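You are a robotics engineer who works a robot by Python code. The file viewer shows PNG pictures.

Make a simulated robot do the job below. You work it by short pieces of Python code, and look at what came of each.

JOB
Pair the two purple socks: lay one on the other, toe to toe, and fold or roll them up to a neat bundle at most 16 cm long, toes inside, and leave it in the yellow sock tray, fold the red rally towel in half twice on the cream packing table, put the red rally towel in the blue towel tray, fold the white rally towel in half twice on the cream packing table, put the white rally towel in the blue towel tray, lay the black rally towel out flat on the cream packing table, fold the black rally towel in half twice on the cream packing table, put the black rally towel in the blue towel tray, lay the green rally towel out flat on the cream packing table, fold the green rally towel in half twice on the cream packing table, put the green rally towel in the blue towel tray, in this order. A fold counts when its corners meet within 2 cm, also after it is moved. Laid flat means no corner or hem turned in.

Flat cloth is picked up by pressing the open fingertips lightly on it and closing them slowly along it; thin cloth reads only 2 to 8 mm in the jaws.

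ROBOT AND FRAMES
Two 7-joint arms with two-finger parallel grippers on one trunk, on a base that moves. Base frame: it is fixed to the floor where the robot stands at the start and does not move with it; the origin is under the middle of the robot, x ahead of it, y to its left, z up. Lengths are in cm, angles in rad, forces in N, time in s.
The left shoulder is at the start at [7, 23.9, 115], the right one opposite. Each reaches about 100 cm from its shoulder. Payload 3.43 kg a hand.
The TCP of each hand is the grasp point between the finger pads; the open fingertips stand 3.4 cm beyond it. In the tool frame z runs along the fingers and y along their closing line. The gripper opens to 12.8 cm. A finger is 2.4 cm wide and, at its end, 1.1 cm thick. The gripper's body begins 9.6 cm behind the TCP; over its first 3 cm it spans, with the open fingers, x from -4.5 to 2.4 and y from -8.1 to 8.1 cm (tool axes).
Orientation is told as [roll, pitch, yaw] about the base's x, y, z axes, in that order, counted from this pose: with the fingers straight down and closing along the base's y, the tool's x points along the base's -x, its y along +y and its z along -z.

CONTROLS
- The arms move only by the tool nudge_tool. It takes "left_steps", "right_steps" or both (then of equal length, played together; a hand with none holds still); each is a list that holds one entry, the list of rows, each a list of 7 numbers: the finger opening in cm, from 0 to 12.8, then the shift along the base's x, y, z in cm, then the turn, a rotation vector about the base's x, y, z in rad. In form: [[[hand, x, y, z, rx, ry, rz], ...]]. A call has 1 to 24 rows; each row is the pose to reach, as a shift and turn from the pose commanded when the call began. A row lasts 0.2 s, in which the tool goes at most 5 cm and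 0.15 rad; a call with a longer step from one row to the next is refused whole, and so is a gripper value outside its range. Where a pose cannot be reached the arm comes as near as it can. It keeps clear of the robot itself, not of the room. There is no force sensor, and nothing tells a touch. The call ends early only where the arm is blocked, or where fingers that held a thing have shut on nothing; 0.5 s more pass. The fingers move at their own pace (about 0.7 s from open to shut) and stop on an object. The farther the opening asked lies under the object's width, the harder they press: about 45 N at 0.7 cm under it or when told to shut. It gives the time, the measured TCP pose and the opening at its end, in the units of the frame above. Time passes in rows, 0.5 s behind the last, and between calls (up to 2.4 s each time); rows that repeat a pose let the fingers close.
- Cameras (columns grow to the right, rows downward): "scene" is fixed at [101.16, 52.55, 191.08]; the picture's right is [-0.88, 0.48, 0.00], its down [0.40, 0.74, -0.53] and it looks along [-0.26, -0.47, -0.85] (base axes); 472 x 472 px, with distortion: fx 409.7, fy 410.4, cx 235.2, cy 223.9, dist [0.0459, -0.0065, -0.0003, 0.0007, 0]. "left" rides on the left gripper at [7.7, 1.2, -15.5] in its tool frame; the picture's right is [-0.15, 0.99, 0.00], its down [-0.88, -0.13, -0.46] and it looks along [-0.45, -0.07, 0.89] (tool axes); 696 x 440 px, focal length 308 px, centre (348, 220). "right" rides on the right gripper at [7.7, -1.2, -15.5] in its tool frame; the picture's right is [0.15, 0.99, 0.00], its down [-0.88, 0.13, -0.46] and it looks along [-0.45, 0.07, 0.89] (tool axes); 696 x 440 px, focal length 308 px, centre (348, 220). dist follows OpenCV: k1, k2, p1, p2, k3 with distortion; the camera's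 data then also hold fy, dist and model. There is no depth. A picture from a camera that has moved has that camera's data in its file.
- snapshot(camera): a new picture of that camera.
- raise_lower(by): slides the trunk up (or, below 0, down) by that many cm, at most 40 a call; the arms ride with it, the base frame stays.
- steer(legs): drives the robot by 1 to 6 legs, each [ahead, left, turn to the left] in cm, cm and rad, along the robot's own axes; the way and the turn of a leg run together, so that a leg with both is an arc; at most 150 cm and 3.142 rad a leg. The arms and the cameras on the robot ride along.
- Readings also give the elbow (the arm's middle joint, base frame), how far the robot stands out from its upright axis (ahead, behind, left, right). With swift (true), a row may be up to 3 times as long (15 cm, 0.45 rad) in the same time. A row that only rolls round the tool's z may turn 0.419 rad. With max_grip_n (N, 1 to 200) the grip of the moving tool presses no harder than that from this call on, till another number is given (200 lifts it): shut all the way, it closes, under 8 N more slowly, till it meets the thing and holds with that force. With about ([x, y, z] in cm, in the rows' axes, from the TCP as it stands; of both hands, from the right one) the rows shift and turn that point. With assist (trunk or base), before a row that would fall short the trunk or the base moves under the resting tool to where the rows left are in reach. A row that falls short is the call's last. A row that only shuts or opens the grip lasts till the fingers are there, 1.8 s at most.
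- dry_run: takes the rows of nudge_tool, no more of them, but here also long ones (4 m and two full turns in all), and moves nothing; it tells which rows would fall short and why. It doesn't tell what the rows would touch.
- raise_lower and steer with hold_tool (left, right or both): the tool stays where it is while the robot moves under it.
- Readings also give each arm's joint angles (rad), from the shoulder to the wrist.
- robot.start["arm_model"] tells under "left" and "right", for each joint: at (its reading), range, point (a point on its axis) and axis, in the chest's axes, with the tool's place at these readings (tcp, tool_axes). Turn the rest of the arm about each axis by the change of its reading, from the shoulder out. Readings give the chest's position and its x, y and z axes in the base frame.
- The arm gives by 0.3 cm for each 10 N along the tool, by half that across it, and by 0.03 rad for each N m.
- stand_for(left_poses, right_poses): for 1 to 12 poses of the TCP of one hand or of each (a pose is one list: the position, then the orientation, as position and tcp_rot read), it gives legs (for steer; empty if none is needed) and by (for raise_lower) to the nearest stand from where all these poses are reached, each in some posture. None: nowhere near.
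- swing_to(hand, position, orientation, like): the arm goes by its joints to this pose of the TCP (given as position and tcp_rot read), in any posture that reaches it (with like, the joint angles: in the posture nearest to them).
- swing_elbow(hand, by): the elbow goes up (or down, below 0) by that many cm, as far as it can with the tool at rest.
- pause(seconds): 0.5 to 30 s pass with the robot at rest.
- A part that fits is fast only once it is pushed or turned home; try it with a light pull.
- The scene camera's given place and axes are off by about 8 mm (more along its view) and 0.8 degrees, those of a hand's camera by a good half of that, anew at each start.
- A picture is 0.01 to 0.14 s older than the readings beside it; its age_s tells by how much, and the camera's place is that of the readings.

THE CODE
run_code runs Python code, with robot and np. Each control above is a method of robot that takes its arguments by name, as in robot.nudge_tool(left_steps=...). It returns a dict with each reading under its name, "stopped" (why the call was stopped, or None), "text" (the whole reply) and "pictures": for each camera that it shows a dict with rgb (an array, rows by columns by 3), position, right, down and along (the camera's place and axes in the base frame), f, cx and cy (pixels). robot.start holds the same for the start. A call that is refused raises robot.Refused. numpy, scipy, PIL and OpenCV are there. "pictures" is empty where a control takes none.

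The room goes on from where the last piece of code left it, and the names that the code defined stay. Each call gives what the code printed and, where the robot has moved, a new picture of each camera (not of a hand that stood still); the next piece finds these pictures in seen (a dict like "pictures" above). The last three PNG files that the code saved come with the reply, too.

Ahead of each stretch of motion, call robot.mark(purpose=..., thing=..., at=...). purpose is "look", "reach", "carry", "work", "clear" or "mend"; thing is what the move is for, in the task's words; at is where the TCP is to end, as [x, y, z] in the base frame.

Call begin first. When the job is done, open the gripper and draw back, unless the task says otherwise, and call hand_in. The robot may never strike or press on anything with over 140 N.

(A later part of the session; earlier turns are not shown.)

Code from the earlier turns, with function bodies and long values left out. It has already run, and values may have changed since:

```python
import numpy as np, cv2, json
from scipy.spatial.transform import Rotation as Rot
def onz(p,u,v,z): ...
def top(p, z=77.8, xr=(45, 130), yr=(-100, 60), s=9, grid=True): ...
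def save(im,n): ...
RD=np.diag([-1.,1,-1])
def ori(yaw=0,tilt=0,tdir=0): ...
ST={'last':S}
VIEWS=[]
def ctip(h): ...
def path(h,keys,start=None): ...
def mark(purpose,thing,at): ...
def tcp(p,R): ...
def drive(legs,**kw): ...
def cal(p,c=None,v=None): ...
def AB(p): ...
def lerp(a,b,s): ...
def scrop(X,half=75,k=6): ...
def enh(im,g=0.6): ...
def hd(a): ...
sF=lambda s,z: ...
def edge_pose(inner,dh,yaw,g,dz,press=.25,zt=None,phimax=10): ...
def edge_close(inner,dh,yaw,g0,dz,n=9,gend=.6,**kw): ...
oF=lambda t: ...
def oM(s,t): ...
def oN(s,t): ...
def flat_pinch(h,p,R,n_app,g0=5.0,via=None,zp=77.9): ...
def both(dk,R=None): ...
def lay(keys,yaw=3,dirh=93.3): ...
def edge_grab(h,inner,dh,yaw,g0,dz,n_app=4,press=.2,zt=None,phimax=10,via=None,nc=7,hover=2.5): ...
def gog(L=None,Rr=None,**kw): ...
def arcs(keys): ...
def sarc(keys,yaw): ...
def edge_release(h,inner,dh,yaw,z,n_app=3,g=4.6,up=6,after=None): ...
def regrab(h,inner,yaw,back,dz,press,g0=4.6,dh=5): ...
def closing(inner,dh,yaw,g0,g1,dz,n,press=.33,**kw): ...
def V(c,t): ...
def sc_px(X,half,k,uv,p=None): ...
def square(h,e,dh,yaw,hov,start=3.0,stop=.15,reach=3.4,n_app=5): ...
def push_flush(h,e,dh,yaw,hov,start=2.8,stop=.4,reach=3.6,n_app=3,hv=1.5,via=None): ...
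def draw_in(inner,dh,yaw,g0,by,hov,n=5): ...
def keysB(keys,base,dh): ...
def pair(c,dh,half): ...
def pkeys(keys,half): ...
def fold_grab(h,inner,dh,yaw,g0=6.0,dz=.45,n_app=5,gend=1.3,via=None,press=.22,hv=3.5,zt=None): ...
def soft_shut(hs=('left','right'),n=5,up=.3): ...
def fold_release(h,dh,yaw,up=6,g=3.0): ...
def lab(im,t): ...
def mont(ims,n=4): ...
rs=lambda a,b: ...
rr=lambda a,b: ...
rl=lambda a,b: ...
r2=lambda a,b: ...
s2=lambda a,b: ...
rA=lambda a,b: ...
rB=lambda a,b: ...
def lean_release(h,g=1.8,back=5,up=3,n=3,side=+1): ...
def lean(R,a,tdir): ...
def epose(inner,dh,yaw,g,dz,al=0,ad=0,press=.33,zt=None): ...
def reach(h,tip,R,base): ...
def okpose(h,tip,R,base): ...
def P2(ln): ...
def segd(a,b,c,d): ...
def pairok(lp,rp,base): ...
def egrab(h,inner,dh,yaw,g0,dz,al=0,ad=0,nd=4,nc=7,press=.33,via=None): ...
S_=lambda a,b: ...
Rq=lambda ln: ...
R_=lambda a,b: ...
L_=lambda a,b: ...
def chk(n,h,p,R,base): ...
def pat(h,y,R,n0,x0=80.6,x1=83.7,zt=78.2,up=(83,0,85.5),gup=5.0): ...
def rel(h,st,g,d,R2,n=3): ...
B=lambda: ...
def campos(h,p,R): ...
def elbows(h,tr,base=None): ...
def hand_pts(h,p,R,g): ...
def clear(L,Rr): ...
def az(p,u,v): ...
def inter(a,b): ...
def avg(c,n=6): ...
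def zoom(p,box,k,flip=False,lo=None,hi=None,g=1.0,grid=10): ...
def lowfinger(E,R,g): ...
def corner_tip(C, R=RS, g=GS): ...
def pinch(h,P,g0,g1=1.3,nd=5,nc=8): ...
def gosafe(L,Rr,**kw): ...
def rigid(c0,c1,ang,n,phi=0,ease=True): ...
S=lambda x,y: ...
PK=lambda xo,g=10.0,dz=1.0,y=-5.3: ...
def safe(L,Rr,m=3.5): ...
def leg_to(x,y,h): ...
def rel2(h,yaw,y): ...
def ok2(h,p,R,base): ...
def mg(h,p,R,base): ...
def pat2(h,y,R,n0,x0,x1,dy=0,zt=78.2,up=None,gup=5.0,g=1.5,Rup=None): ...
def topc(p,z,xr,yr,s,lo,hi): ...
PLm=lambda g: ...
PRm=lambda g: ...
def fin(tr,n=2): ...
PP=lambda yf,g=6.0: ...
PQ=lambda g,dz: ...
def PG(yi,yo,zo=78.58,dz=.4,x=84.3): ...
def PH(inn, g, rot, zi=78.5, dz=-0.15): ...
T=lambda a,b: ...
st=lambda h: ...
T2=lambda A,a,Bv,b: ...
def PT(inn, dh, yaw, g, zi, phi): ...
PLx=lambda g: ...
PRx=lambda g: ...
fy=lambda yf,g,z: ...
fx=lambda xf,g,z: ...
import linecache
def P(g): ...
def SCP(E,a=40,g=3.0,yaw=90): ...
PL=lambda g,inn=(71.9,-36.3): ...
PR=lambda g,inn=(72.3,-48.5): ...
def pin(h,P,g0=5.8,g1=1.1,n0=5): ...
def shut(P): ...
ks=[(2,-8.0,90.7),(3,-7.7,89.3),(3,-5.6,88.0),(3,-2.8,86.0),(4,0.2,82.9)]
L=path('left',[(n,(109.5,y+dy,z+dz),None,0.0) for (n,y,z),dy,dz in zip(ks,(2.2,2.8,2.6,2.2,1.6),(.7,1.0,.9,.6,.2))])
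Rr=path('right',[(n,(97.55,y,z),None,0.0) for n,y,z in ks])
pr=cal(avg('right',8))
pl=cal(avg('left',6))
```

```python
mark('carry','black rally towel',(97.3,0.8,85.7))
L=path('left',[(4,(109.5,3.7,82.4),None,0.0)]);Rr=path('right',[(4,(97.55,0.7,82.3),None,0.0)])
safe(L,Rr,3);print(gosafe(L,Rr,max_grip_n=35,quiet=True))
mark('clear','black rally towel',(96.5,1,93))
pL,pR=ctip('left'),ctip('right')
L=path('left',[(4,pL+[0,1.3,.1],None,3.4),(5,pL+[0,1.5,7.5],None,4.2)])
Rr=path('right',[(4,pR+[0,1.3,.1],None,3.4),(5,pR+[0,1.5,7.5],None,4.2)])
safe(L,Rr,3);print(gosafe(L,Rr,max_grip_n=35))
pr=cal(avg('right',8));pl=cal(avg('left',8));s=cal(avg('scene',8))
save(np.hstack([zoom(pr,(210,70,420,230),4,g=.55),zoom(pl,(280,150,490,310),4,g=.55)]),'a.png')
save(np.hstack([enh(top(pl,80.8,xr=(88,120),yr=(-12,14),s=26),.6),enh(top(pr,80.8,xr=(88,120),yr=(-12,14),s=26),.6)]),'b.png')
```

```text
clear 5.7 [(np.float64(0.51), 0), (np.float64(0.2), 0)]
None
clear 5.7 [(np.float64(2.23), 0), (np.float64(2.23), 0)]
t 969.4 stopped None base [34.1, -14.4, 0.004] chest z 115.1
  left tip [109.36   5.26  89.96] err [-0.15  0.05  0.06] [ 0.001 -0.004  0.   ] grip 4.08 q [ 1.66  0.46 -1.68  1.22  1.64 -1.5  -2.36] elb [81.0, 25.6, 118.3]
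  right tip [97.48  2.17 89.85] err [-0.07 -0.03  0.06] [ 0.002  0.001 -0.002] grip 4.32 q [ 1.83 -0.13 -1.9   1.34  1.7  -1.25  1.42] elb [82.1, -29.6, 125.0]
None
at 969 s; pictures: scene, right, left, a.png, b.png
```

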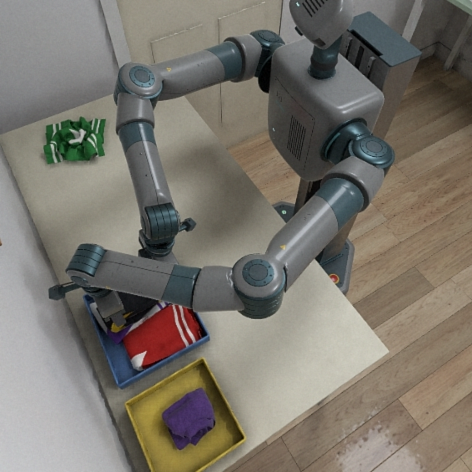

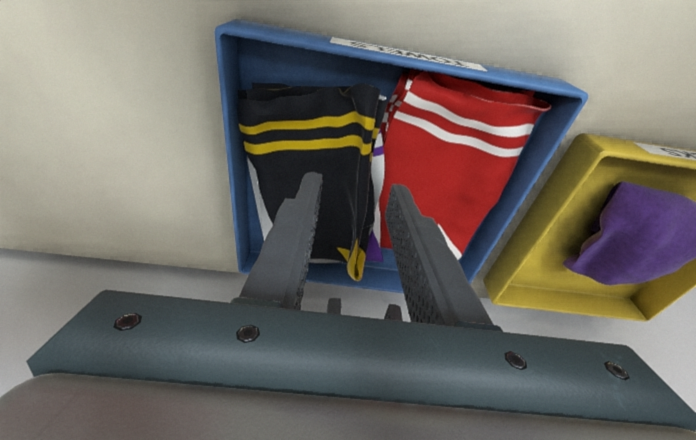

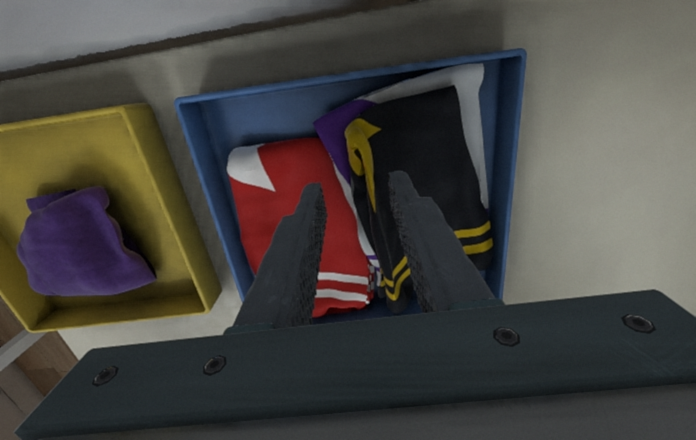

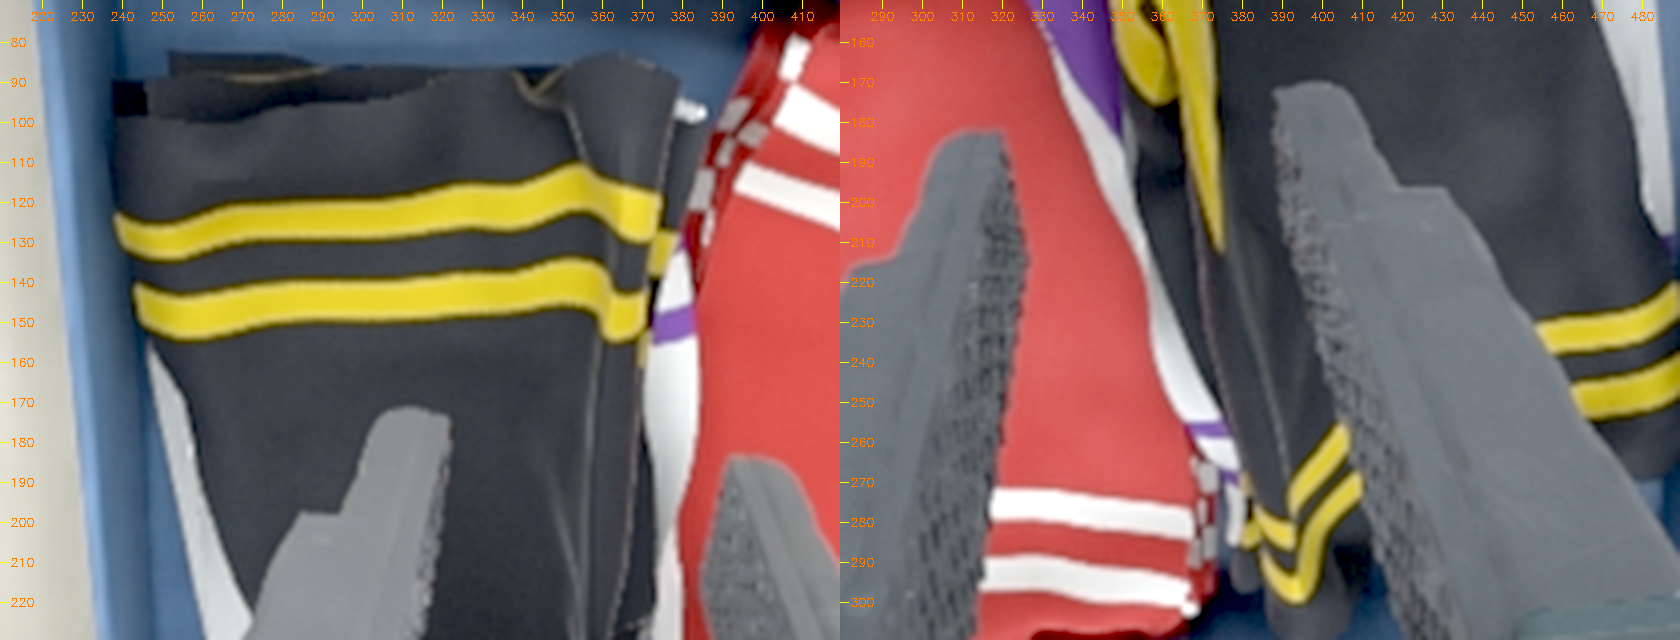

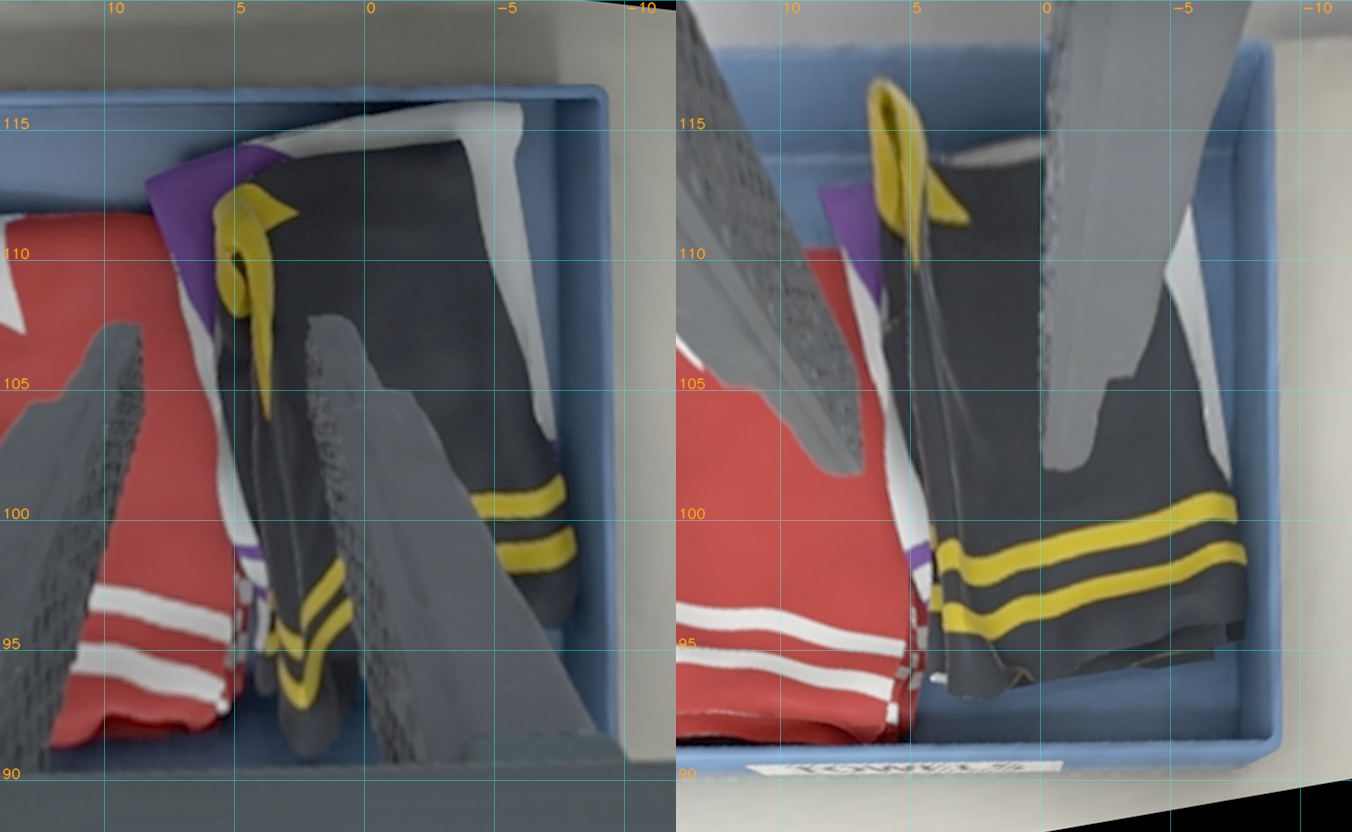

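```python
save(np.hstack([zoom(pl,(330,105,430,325),4,g=.55),zoom(pr,(320,75,420,295),4,g=.55)]),'a.png')
print('nose lip top',T((357,143),(357,280)))
print('star tip',T((381,129),(336,248)))
print('upper tube s2',T((393,276),(369,149)),'s1',T((393,297),(372,124)))
print('C1 s1 end',T((493,243),(239,126)),'s2',T((490,226),(244,145)))
for nm,px in (('C4',(238,90)),('C3',(252,82.5)),('C2',(246,90)),('C1',(238,99))): print(nm,[onz(pr,*px,z).round(1) for z in (80,81)])
```

```text
nose lip top (array([111.64,   4.99,  85.23]), 0.23)
star tip (array([111.77,   2.61,  80.72]), 0.08)
upper tube s2 (array([97.62,  3.03, 83.07]), 0.52) s1 (array([95.31,  2.98, 83.41]), 0.3)
C1 s1 end (array([98.81, -8.19, 80.38]), 0.17) s2 (array([100.73,  -7.86,  80.14]), 0.14)
C4 [array([95.7, -8. , 80. ]), array([95.4, -7.7, 81. ])]
C3 [array([94.9, -6.9, 80. ]), array([94.6, -6.6, 81. ])]
C2 [array([95.6, -7.4, 80. ]), array([95.3, -7.1, 81. ])]
C1 [array([96.5, -8.1, 80. ]), array([96.1, -7.8, 81. ])]
at 969 s; pictures: a.png
```

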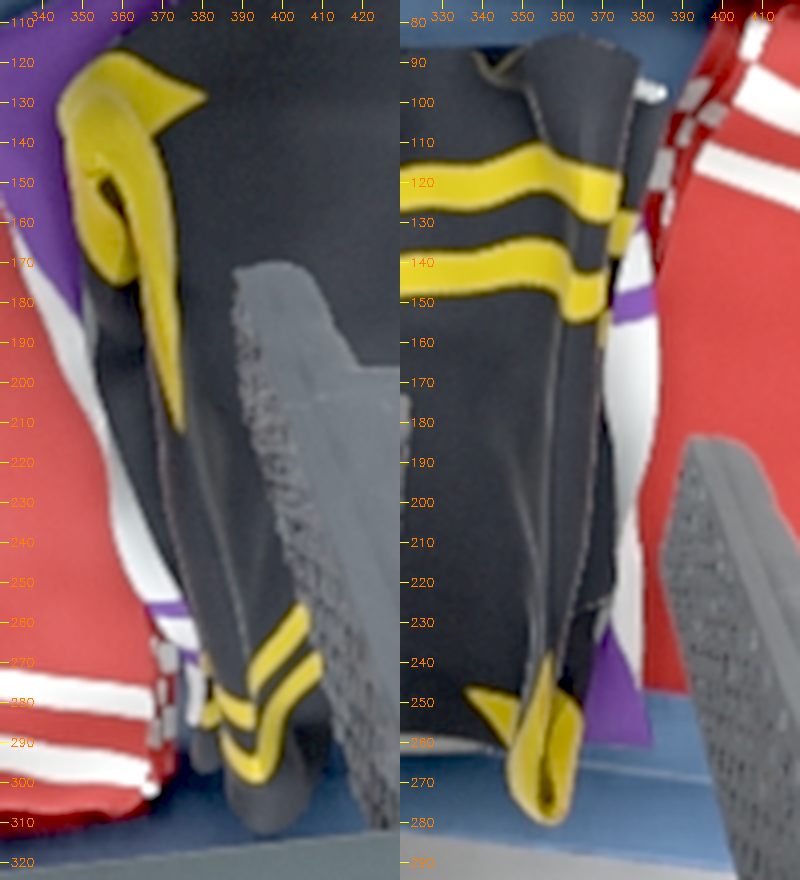

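```python
mark('work','black rally towel',(109.6,6.6,85.4))
L=path('left',[(4,(109.8,2.3,87),None,0.6),(2,(109.8,2.4,84.3),None,None),(3,(109.8,4.8,83.9),None,None),(3,(109.8,6.3,82.6),None,None),(2,(109.8,6.5,81.7),None,None),(2,None,None,None),(4,(108.5,6.5,89),None,3.0)])
safe(L,None,3);print(gosafe(L,None,max_grip_n=20))
pr=cal(avg('right',8));pl=cal(avg('left',8));s=cal(avg('scene',8))
save(np.hstack([zoom(pr,(210,70,420,300),4,g=.55),zoom(pl,(280,90,490,320),4,g=.55)]),'a.png')
save(np.hstack([enh(top(pl,80.8,xr=(88,120),yr=(-12,14),s=26),.6),enh(top(pr,80.8,xr=(88,120),yr=(-12,14),s=26),.6)]),'b.png')
```

```text
clear 4.6 [(np.float64(2.9), 0)]
t 974.1 stopped None base [34.1, -14.4, 0.004] chest z 115.04
  left tip [108.42   6.61  89.03] err [-0.08  0.11  0.03] [-0.002 -0.     0.002] grip 3.0 q [ 1.67  0.5  -1.71  1.27  1.66 -1.48 -2.35] elb [80.3, 27.3, 118.3]
  right tip [97.51  2.16 89.81] err [-0.04 -0.04  0.02] [ 0.002  0.001 -0.002] grip 4.32 q [ 1.84 -0.14 -1.92  1.34  1.71 -1.24  1.42] elb [82.0, -29.4, 125.3]
None
at 974 s; pictures: scene, left, a.png, b.png
```

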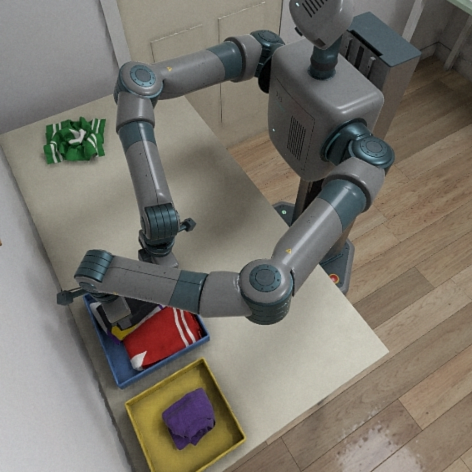

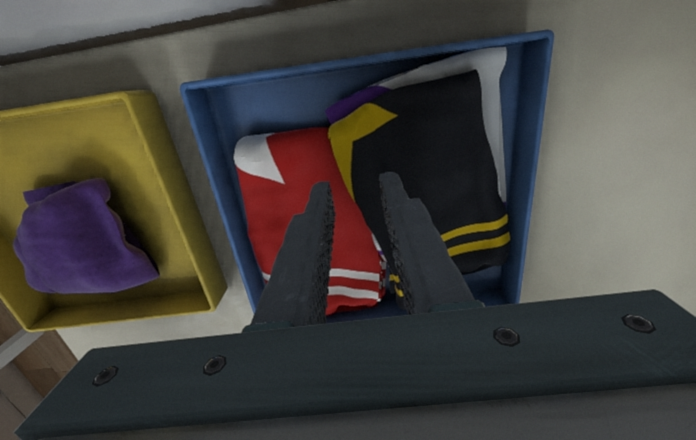

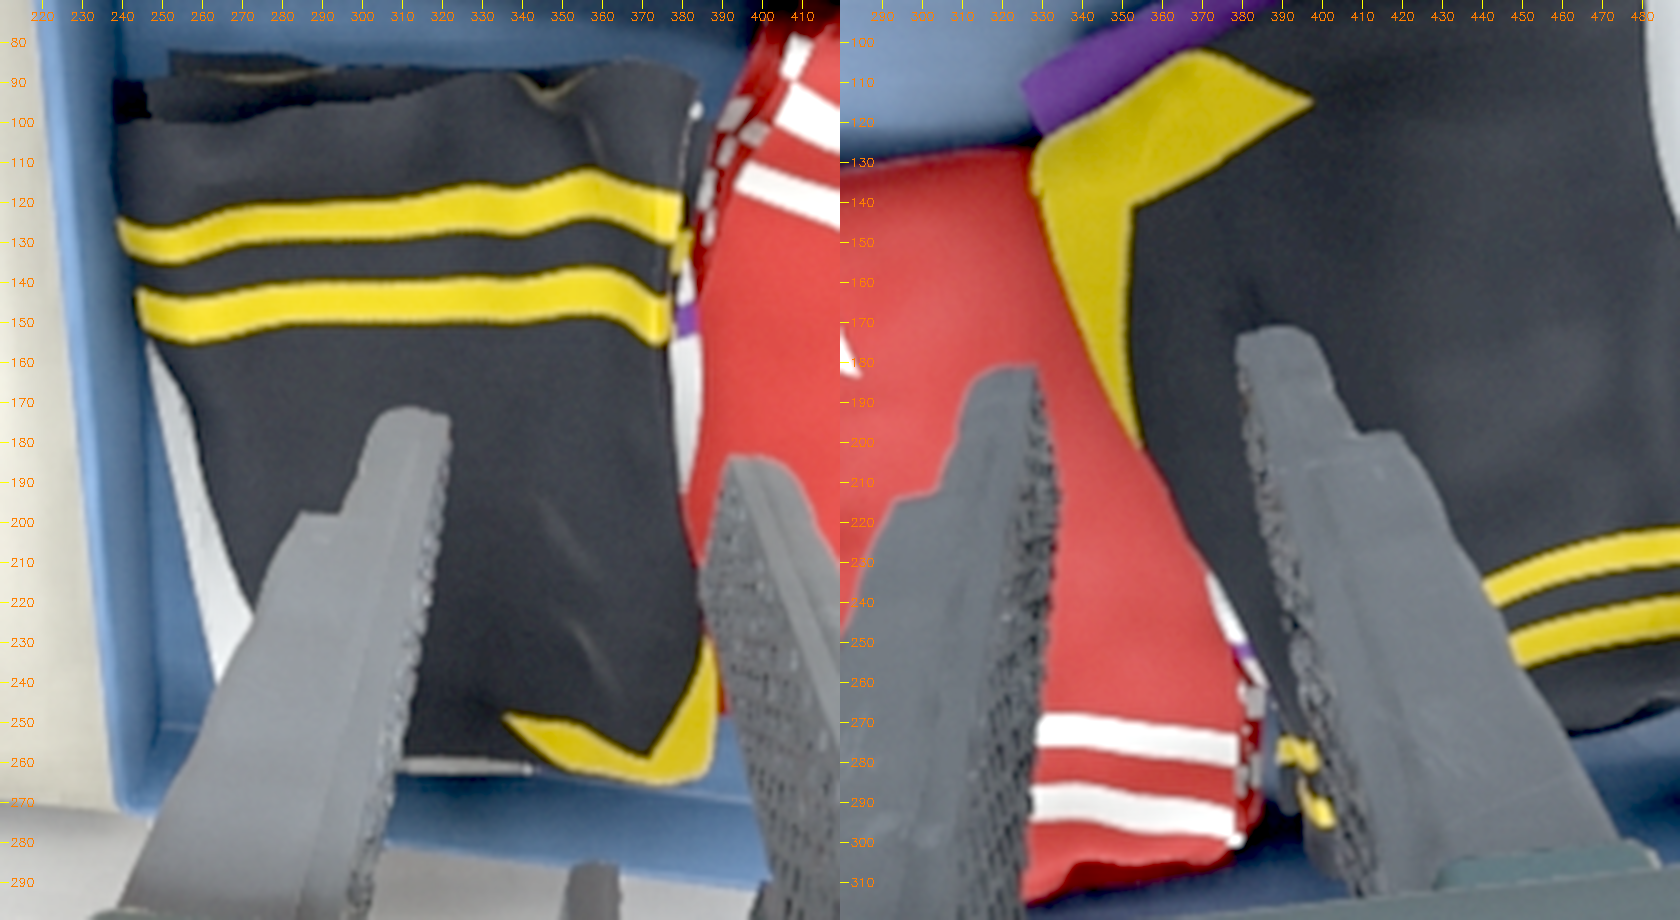

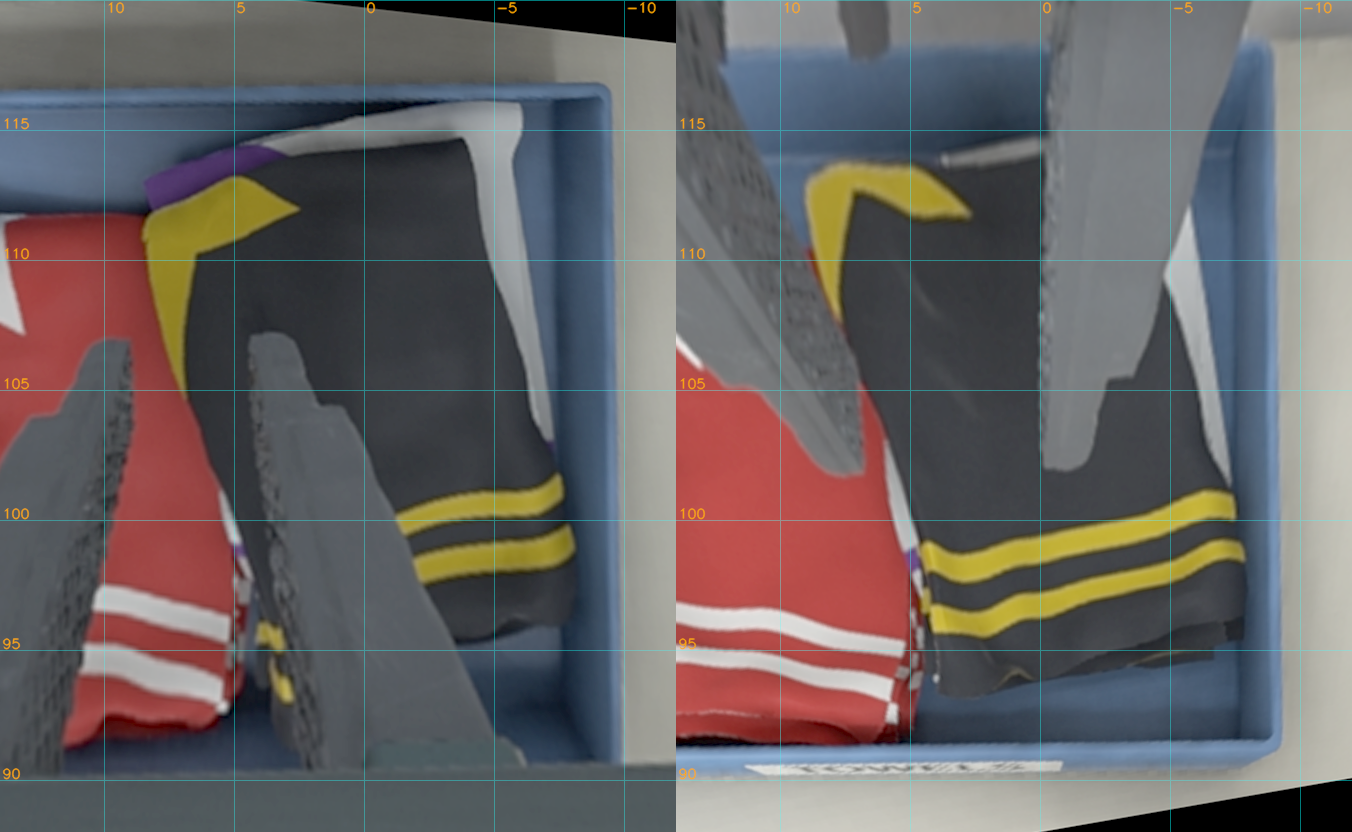

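```python
s=cal(avg('scene',20))
save(zoom(s,(35,105,115,175),14,g=.8,lo=0,hi=230),'a.png')
save(enh(top(s,78.3,xr=(80,120),yr=(-92,-52),s=24),.8),'b.png')
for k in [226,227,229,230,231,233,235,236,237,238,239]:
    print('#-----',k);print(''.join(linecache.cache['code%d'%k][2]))
```

```text
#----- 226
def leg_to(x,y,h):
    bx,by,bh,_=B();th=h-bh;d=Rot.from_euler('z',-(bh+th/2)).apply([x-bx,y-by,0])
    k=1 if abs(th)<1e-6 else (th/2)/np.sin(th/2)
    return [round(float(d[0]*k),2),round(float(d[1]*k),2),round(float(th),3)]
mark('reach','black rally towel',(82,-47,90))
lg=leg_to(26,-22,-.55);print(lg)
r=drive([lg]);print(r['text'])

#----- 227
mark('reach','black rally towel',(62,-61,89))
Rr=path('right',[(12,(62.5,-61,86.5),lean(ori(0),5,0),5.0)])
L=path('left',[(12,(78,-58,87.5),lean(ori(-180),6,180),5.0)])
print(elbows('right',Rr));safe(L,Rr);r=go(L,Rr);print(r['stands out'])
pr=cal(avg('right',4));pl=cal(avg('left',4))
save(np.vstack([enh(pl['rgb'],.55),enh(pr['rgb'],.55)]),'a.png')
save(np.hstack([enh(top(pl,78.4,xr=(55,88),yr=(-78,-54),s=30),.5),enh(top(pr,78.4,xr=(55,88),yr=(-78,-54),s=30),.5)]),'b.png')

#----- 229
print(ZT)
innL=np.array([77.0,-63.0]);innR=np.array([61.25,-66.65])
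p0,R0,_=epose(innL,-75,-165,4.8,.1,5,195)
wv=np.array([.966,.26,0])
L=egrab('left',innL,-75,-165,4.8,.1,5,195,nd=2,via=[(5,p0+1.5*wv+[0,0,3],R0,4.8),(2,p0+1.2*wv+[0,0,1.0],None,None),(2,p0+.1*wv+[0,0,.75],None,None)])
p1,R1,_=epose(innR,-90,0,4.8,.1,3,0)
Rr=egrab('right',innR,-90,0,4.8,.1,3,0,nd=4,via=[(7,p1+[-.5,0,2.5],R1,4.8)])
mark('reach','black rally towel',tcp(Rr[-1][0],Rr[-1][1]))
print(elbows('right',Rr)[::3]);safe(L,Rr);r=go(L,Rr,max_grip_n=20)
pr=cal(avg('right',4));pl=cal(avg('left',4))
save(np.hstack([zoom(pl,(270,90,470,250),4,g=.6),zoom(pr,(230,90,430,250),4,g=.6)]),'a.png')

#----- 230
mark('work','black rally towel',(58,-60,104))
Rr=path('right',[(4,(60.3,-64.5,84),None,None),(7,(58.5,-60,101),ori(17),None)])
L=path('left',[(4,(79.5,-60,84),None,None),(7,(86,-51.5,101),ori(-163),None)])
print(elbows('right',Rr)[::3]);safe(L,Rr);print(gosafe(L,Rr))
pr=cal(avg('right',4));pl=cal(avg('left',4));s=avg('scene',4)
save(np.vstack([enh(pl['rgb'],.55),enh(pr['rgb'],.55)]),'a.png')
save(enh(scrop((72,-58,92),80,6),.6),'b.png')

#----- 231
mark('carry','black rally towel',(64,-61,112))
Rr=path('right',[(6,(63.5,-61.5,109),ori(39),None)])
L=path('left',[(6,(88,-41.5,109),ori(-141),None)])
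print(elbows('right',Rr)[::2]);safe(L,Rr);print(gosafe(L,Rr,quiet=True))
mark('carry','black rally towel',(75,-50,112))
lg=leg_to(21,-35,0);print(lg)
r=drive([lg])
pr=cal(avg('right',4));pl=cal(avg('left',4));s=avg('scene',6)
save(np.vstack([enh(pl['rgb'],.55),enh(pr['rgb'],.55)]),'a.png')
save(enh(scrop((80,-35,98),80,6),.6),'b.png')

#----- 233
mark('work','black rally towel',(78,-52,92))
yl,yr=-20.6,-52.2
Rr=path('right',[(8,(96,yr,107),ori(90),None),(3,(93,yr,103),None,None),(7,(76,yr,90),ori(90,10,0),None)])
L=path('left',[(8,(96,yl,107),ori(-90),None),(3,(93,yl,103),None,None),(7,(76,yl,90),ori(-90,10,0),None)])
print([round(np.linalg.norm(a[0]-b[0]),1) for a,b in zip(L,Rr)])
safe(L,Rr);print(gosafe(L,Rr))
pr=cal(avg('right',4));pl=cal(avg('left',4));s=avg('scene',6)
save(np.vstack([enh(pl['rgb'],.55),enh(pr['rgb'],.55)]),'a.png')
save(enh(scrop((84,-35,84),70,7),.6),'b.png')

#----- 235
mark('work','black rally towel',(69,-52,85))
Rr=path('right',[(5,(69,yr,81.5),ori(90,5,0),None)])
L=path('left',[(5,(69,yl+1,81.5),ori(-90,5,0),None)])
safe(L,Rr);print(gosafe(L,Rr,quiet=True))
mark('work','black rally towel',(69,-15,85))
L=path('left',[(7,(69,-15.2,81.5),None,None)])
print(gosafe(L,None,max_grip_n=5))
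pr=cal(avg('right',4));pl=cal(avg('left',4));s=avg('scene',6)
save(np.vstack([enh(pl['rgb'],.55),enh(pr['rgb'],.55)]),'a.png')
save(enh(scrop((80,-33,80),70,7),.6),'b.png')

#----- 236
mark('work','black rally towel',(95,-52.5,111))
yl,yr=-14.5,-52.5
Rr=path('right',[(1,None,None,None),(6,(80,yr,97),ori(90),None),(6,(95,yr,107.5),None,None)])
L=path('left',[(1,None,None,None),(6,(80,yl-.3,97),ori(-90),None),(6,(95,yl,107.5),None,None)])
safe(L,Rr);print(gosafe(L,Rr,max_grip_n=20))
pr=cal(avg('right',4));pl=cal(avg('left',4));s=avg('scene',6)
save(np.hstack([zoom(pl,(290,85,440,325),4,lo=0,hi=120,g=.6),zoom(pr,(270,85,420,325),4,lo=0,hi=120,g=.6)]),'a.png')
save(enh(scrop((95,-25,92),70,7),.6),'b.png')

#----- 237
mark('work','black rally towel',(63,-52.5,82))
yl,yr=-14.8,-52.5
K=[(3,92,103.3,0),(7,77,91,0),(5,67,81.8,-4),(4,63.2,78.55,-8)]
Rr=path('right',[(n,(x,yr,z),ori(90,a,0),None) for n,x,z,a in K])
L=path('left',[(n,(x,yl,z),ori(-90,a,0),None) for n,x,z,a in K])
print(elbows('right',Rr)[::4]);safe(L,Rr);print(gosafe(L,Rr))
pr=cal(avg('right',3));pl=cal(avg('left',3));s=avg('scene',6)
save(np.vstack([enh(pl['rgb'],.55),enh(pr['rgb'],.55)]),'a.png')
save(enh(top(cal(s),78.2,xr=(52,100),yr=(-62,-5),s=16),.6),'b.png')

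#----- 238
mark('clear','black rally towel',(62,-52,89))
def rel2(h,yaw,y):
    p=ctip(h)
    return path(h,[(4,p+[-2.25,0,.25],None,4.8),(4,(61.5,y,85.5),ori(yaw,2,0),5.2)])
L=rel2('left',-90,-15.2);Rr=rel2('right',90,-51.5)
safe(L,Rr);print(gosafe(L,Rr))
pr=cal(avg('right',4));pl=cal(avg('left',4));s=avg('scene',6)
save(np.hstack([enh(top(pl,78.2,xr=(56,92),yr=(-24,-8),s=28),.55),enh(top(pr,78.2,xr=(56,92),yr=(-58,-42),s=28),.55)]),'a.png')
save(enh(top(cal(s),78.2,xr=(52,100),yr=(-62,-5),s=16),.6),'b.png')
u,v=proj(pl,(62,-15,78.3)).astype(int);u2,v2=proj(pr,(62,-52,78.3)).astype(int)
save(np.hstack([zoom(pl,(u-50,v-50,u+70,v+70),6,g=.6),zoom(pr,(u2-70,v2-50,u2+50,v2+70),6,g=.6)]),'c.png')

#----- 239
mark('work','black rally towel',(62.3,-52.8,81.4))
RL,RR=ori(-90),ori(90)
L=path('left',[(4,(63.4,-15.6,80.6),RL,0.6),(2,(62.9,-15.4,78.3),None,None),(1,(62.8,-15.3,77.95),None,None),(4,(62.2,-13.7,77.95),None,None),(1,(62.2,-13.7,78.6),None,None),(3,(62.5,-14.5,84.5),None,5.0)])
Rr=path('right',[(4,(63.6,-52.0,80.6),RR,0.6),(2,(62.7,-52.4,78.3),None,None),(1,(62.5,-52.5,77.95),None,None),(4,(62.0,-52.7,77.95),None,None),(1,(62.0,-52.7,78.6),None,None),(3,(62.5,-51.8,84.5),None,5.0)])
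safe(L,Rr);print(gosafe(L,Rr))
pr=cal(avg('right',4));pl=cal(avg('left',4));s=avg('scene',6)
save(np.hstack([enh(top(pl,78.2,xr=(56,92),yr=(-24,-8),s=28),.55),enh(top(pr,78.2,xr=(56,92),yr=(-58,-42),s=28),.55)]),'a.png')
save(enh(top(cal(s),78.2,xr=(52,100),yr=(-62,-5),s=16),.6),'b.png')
at 974 s; pictures: a.png, b.png
```

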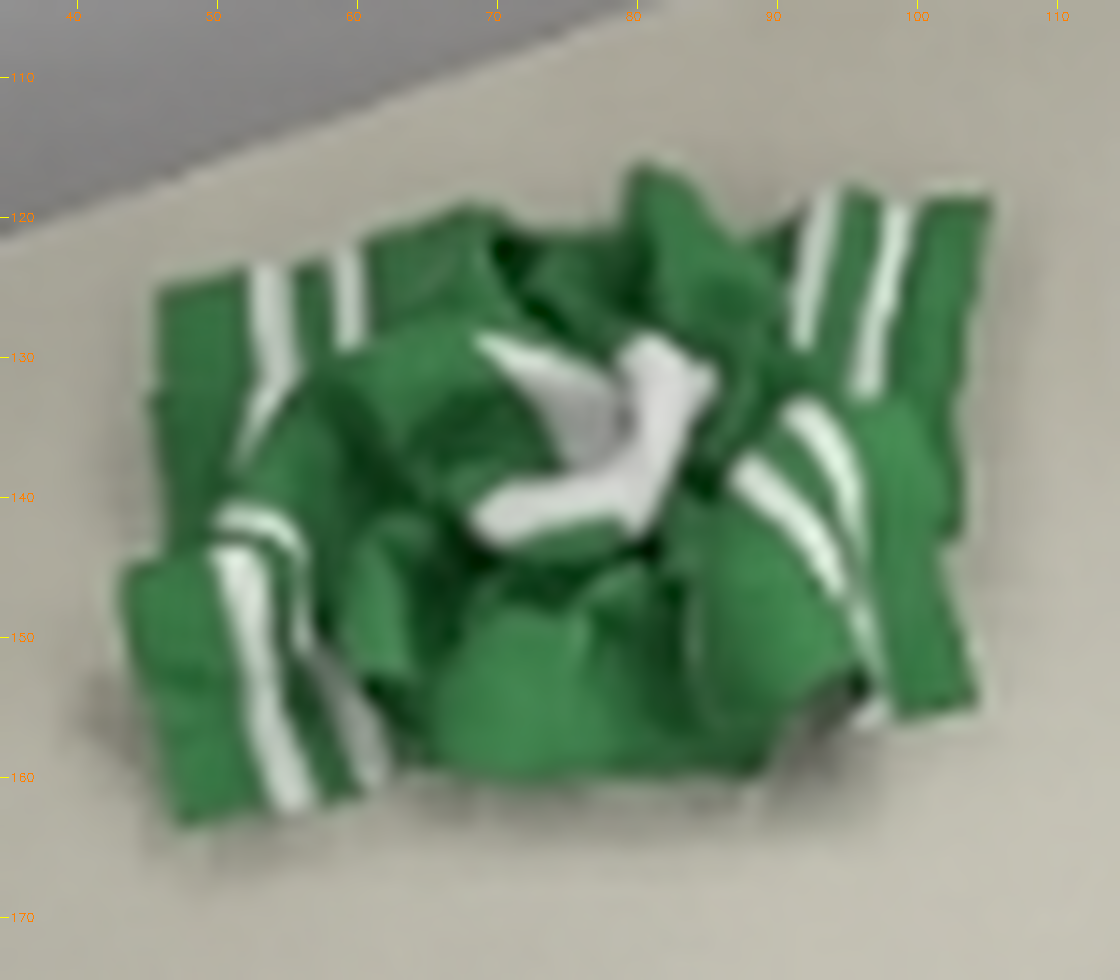

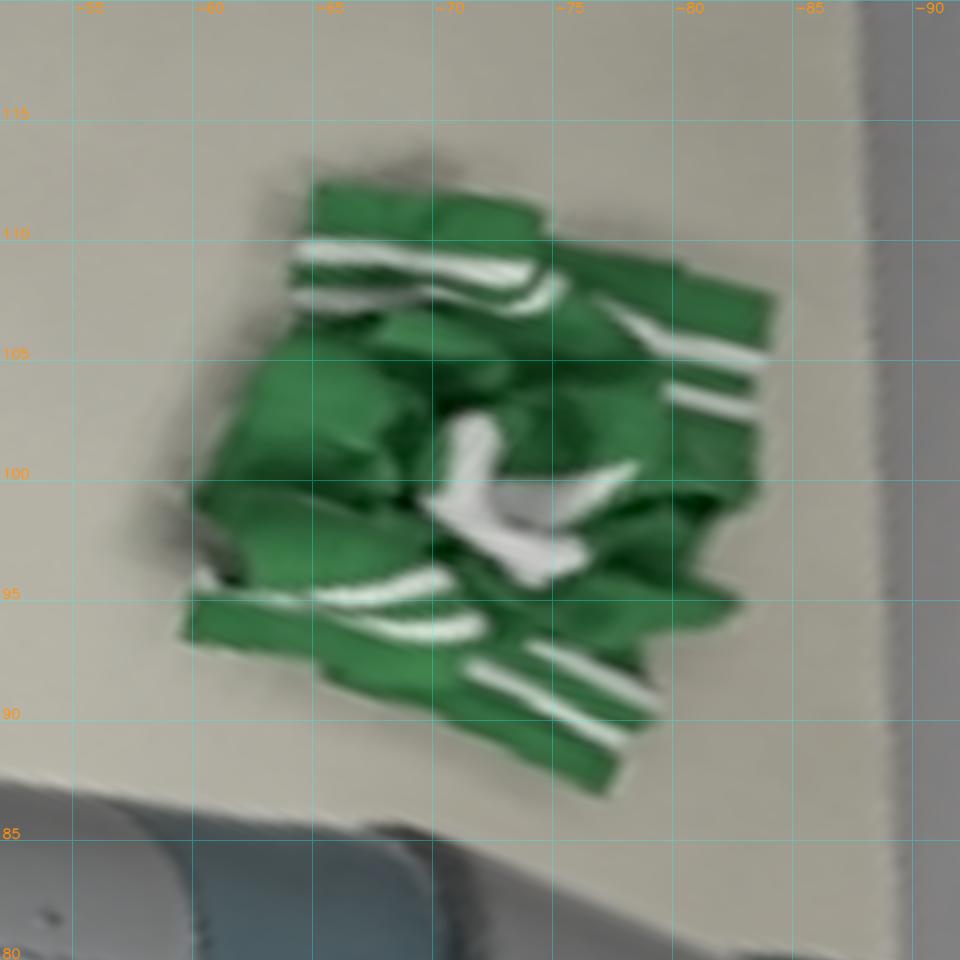

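```python
def views(c,t): 
    vs=[v for v in VIEWS if v['cam']==c and v['t'] is not None and abs(v['t']-t)<.3]
    q=dict(vs[-1]);q['rgb']=np.mean([v['rgb'].astype(float) for v in vs[-4:]],0).round().astype(np.uint8);return cal(q)
G1,G2,G3,G4=views('right',858),views('right',873.4),views('left',939.3),views('right',899.8)
save(np.hstack([zoom(G1,(0,60,160,330),3,g=.8,lo=0,hi=220,grid=20),zoom(G2,(0,190,240,460)[:3]+(440,),3,g=.8,lo=0,hi=220,grid=20)[:810] if False else np.pad(zoom(G2,(0,190,240,440),3,g=.8,lo=0,hi=220,grid=20),((0,60),(0,0),(0,0)))]),'a.png')
save(np.hstack([enh(top(G1,78.3,xr=(84,116),yr=(-80,-54),s=24),.8),enh(top(G2,78.3,xr=(84,116),yr=(-80,-54),s=24),.8)]),'b.png')
```

```text
at 974 s; pictures: a.png, b.png
```

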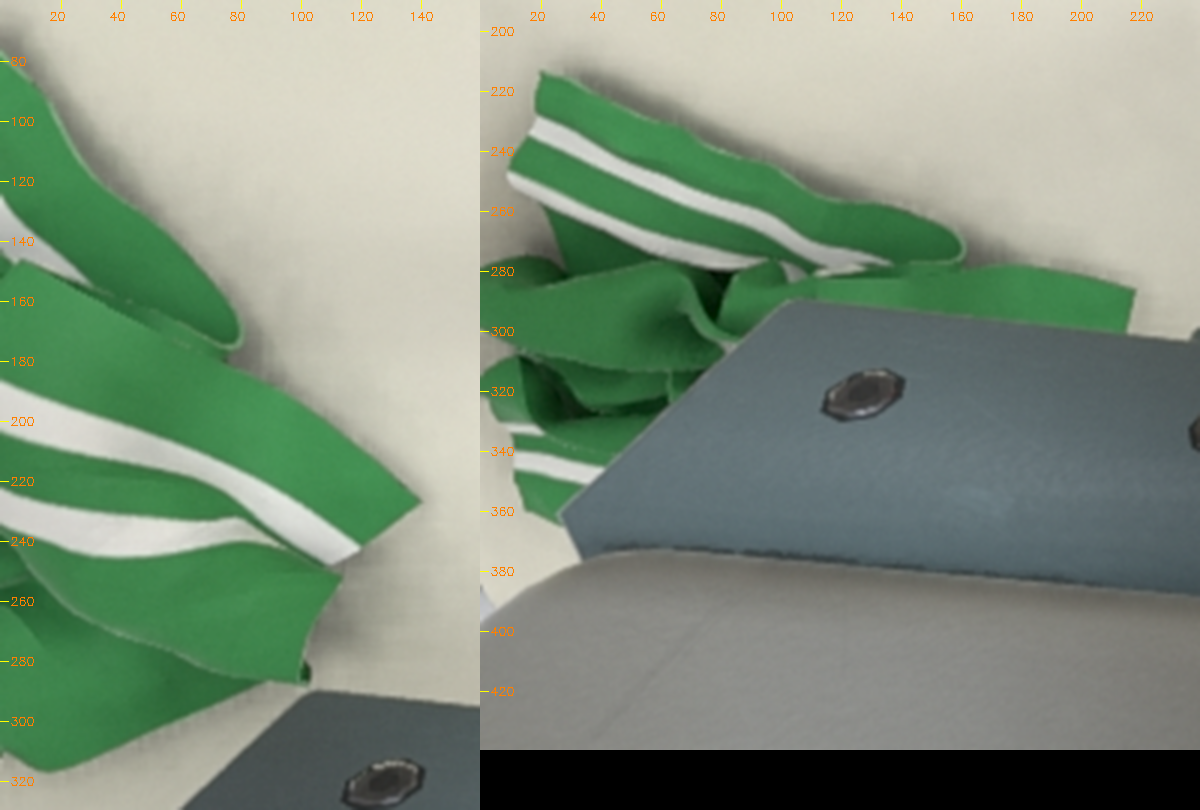

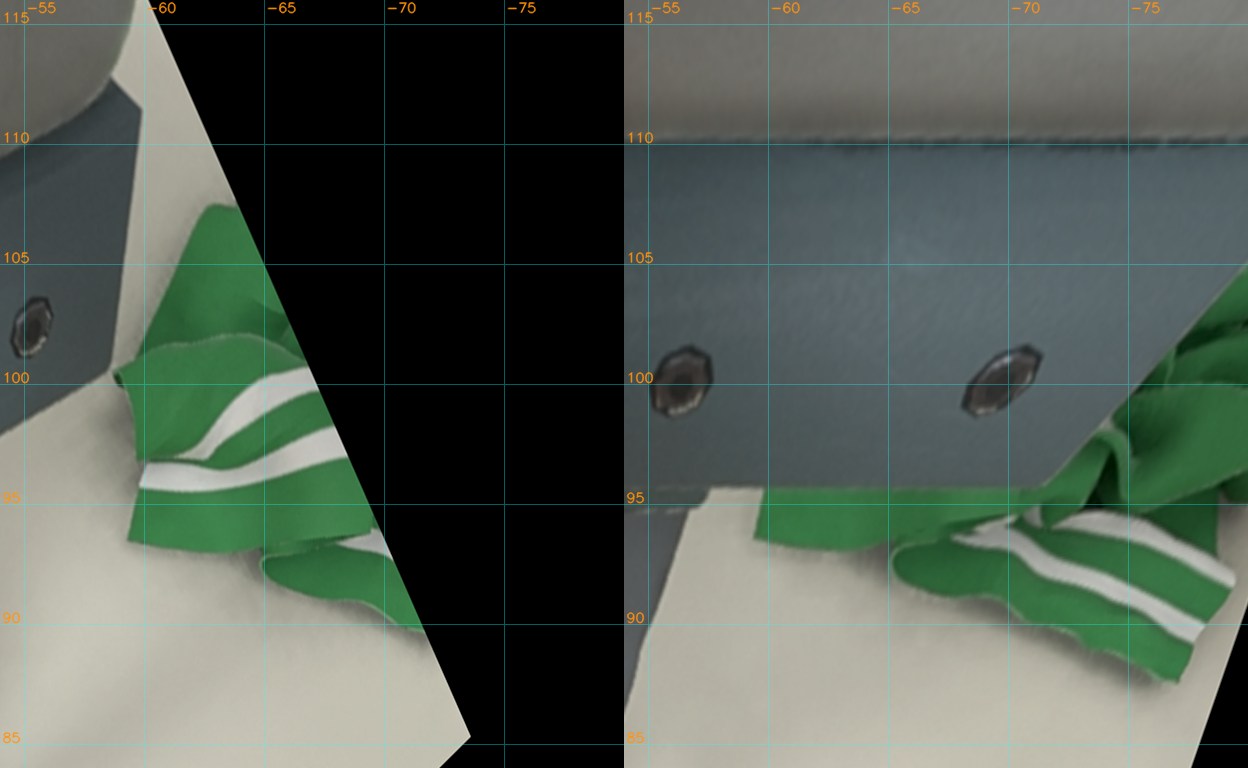

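```python
RB=lambda a:lean(ori(-190),a,-10);RA=lambda a:lean(ori(-6),a,-6)
for b in [(35,-40,-.2,115),(36,-42,-.25,115),(36,-40,-.35,115),(36,-44,-.15,115),(37,-38,-.4,115),(35,-42,-.35,115)]:
    o=[]
    for a in (8,15):
        m,q,el=mg('left',(111,-66.5,78.2),RB(a),b);o.append((a,round(m,2)))
    m,q,el=mg('right',(94.2,-61,78.2),RA(8),b)
    print(b,o,'right',round(m,2),el.round(0))
print(ST['last'].get('stands out'))
r=robot.stand_for(left_poses=[[*tcp((111,-66.5,78.2),RB(12)),*Rot.from_matrix(RB(12)@RD.T).as_euler('xyz')]],right_poses=[[*tcp((94.2,-61,78.2),RA(8)),*Rot.from_matrix(RA(8)@RD.T).as_euler('xyz')]]);print(r['text'])
```

```text
(35, -40, -0.2, 115) [(8, np.float64(-1.11)), (15, np.float64(0.16))] right 0.74 [ 73. -88. 114.]
(36, -42, -0.25, 115) [(8, np.float64(0.27)), (15, np.float64(0.35))] right 0.73 [ 73. -89. 114.]
(36, -40, -0.35, 115) [(8, np.float64(0.4)), (15, np.float64(0.46))] right 0.67 [ 71. -87. 113.]
(36, -44, -0.15, 115) [(8, np.float64(0.12)), (15, np.float64(0.24))] right 0.7 [ 76. -90. 114.]
(37, -38, -0.4, 115) [(8, np.float64(0.44)), (15, np.float64(0.5))] right 0.66 [ 70. -86. 113.]
(35, -42, -0.35, 115) [(8, np.float64(0.44)), (15, np.float64(0.5))] right 0.62 [ 71. -87. 113.]
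[84.0, 30.0, 50.0, 30.0]
legs: [[22.5, -37.5, 0.0]]
by: 0.0
at 974 s; pictures: scene
```

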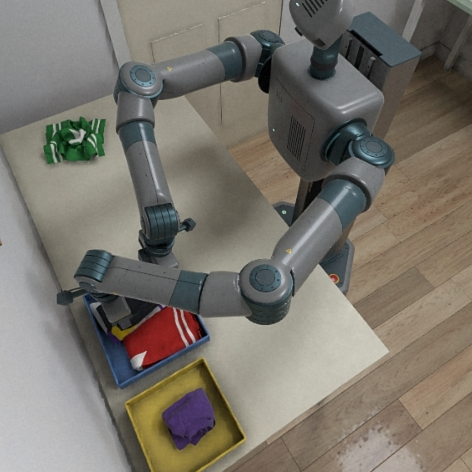

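```python
b=(35,-38,-.38,115);print(mg('left',(111,-66.5,78.2),RB(10),b)[0])
mark('reach','green rally towel',(91,-56,93.4))
L=path('left',[(8,(108,-11,91),lean(ori(-170),8,0),4.8)])
Rr=path('right',[(8,(92.5,-11,90),lean(ori(14),6,0),4.8)])
safe(L,Rr,3);print(gosafe(L,Rr,max_grip_n=20,quiet=True));print(ST['last']['stands out'])
lg=leg_to(35,-38,-.38);print(lg)
r=drive([lg]);print(r['stopped'],r['stands out'])
pr=cal(avg('right',4));pl=cal(avg('left',4))
save(np.vstack([enh(pl['rgb'],.8),enh(pr['rgb'],.9)]),'a.png')
save(np.hstack([enh(top(pl,78.4,xr=(86,118),yr=(-80,-54),s=28),.7),enh(top(pr,78.4,xr=(86,118),yr=(-80,-54),s=28),.8)]),'b.png')
```

```text
0.38586193898229576
clear 5.0 [(np.float64(2.21), 0.022), (np.float64(1.75), 0.03)]
None
[80.0, 30.0, 38.0, 35.0]
[5.34, -23.16, -0.384]
t 978.6 stopped None base [35.06, -37.91, -0.38] chest z 115.13
  left tip [104.5  -62.5   91.01] err [0. 0. 0.] [0. 0. 0.] grip 4.89 q [ 1.68  0.23 -1.69  1.28  1.57 -1.44 -1.92] elb [92.1, -28.0, 119.5]
  right tip [ 90.17 -56.85  90.03] err [0. 0. 0.] [0. 0. 0.] grip 4.92 q [ 1.88  0.18 -1.91  1.73  1.72 -1.24  1.25] elb [68.9, -82.4, 126.9]
None [80.0, 30.0, 38.0, 35.0]
at 979 s; pictures: scene, right, left, a.png, b.png
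```

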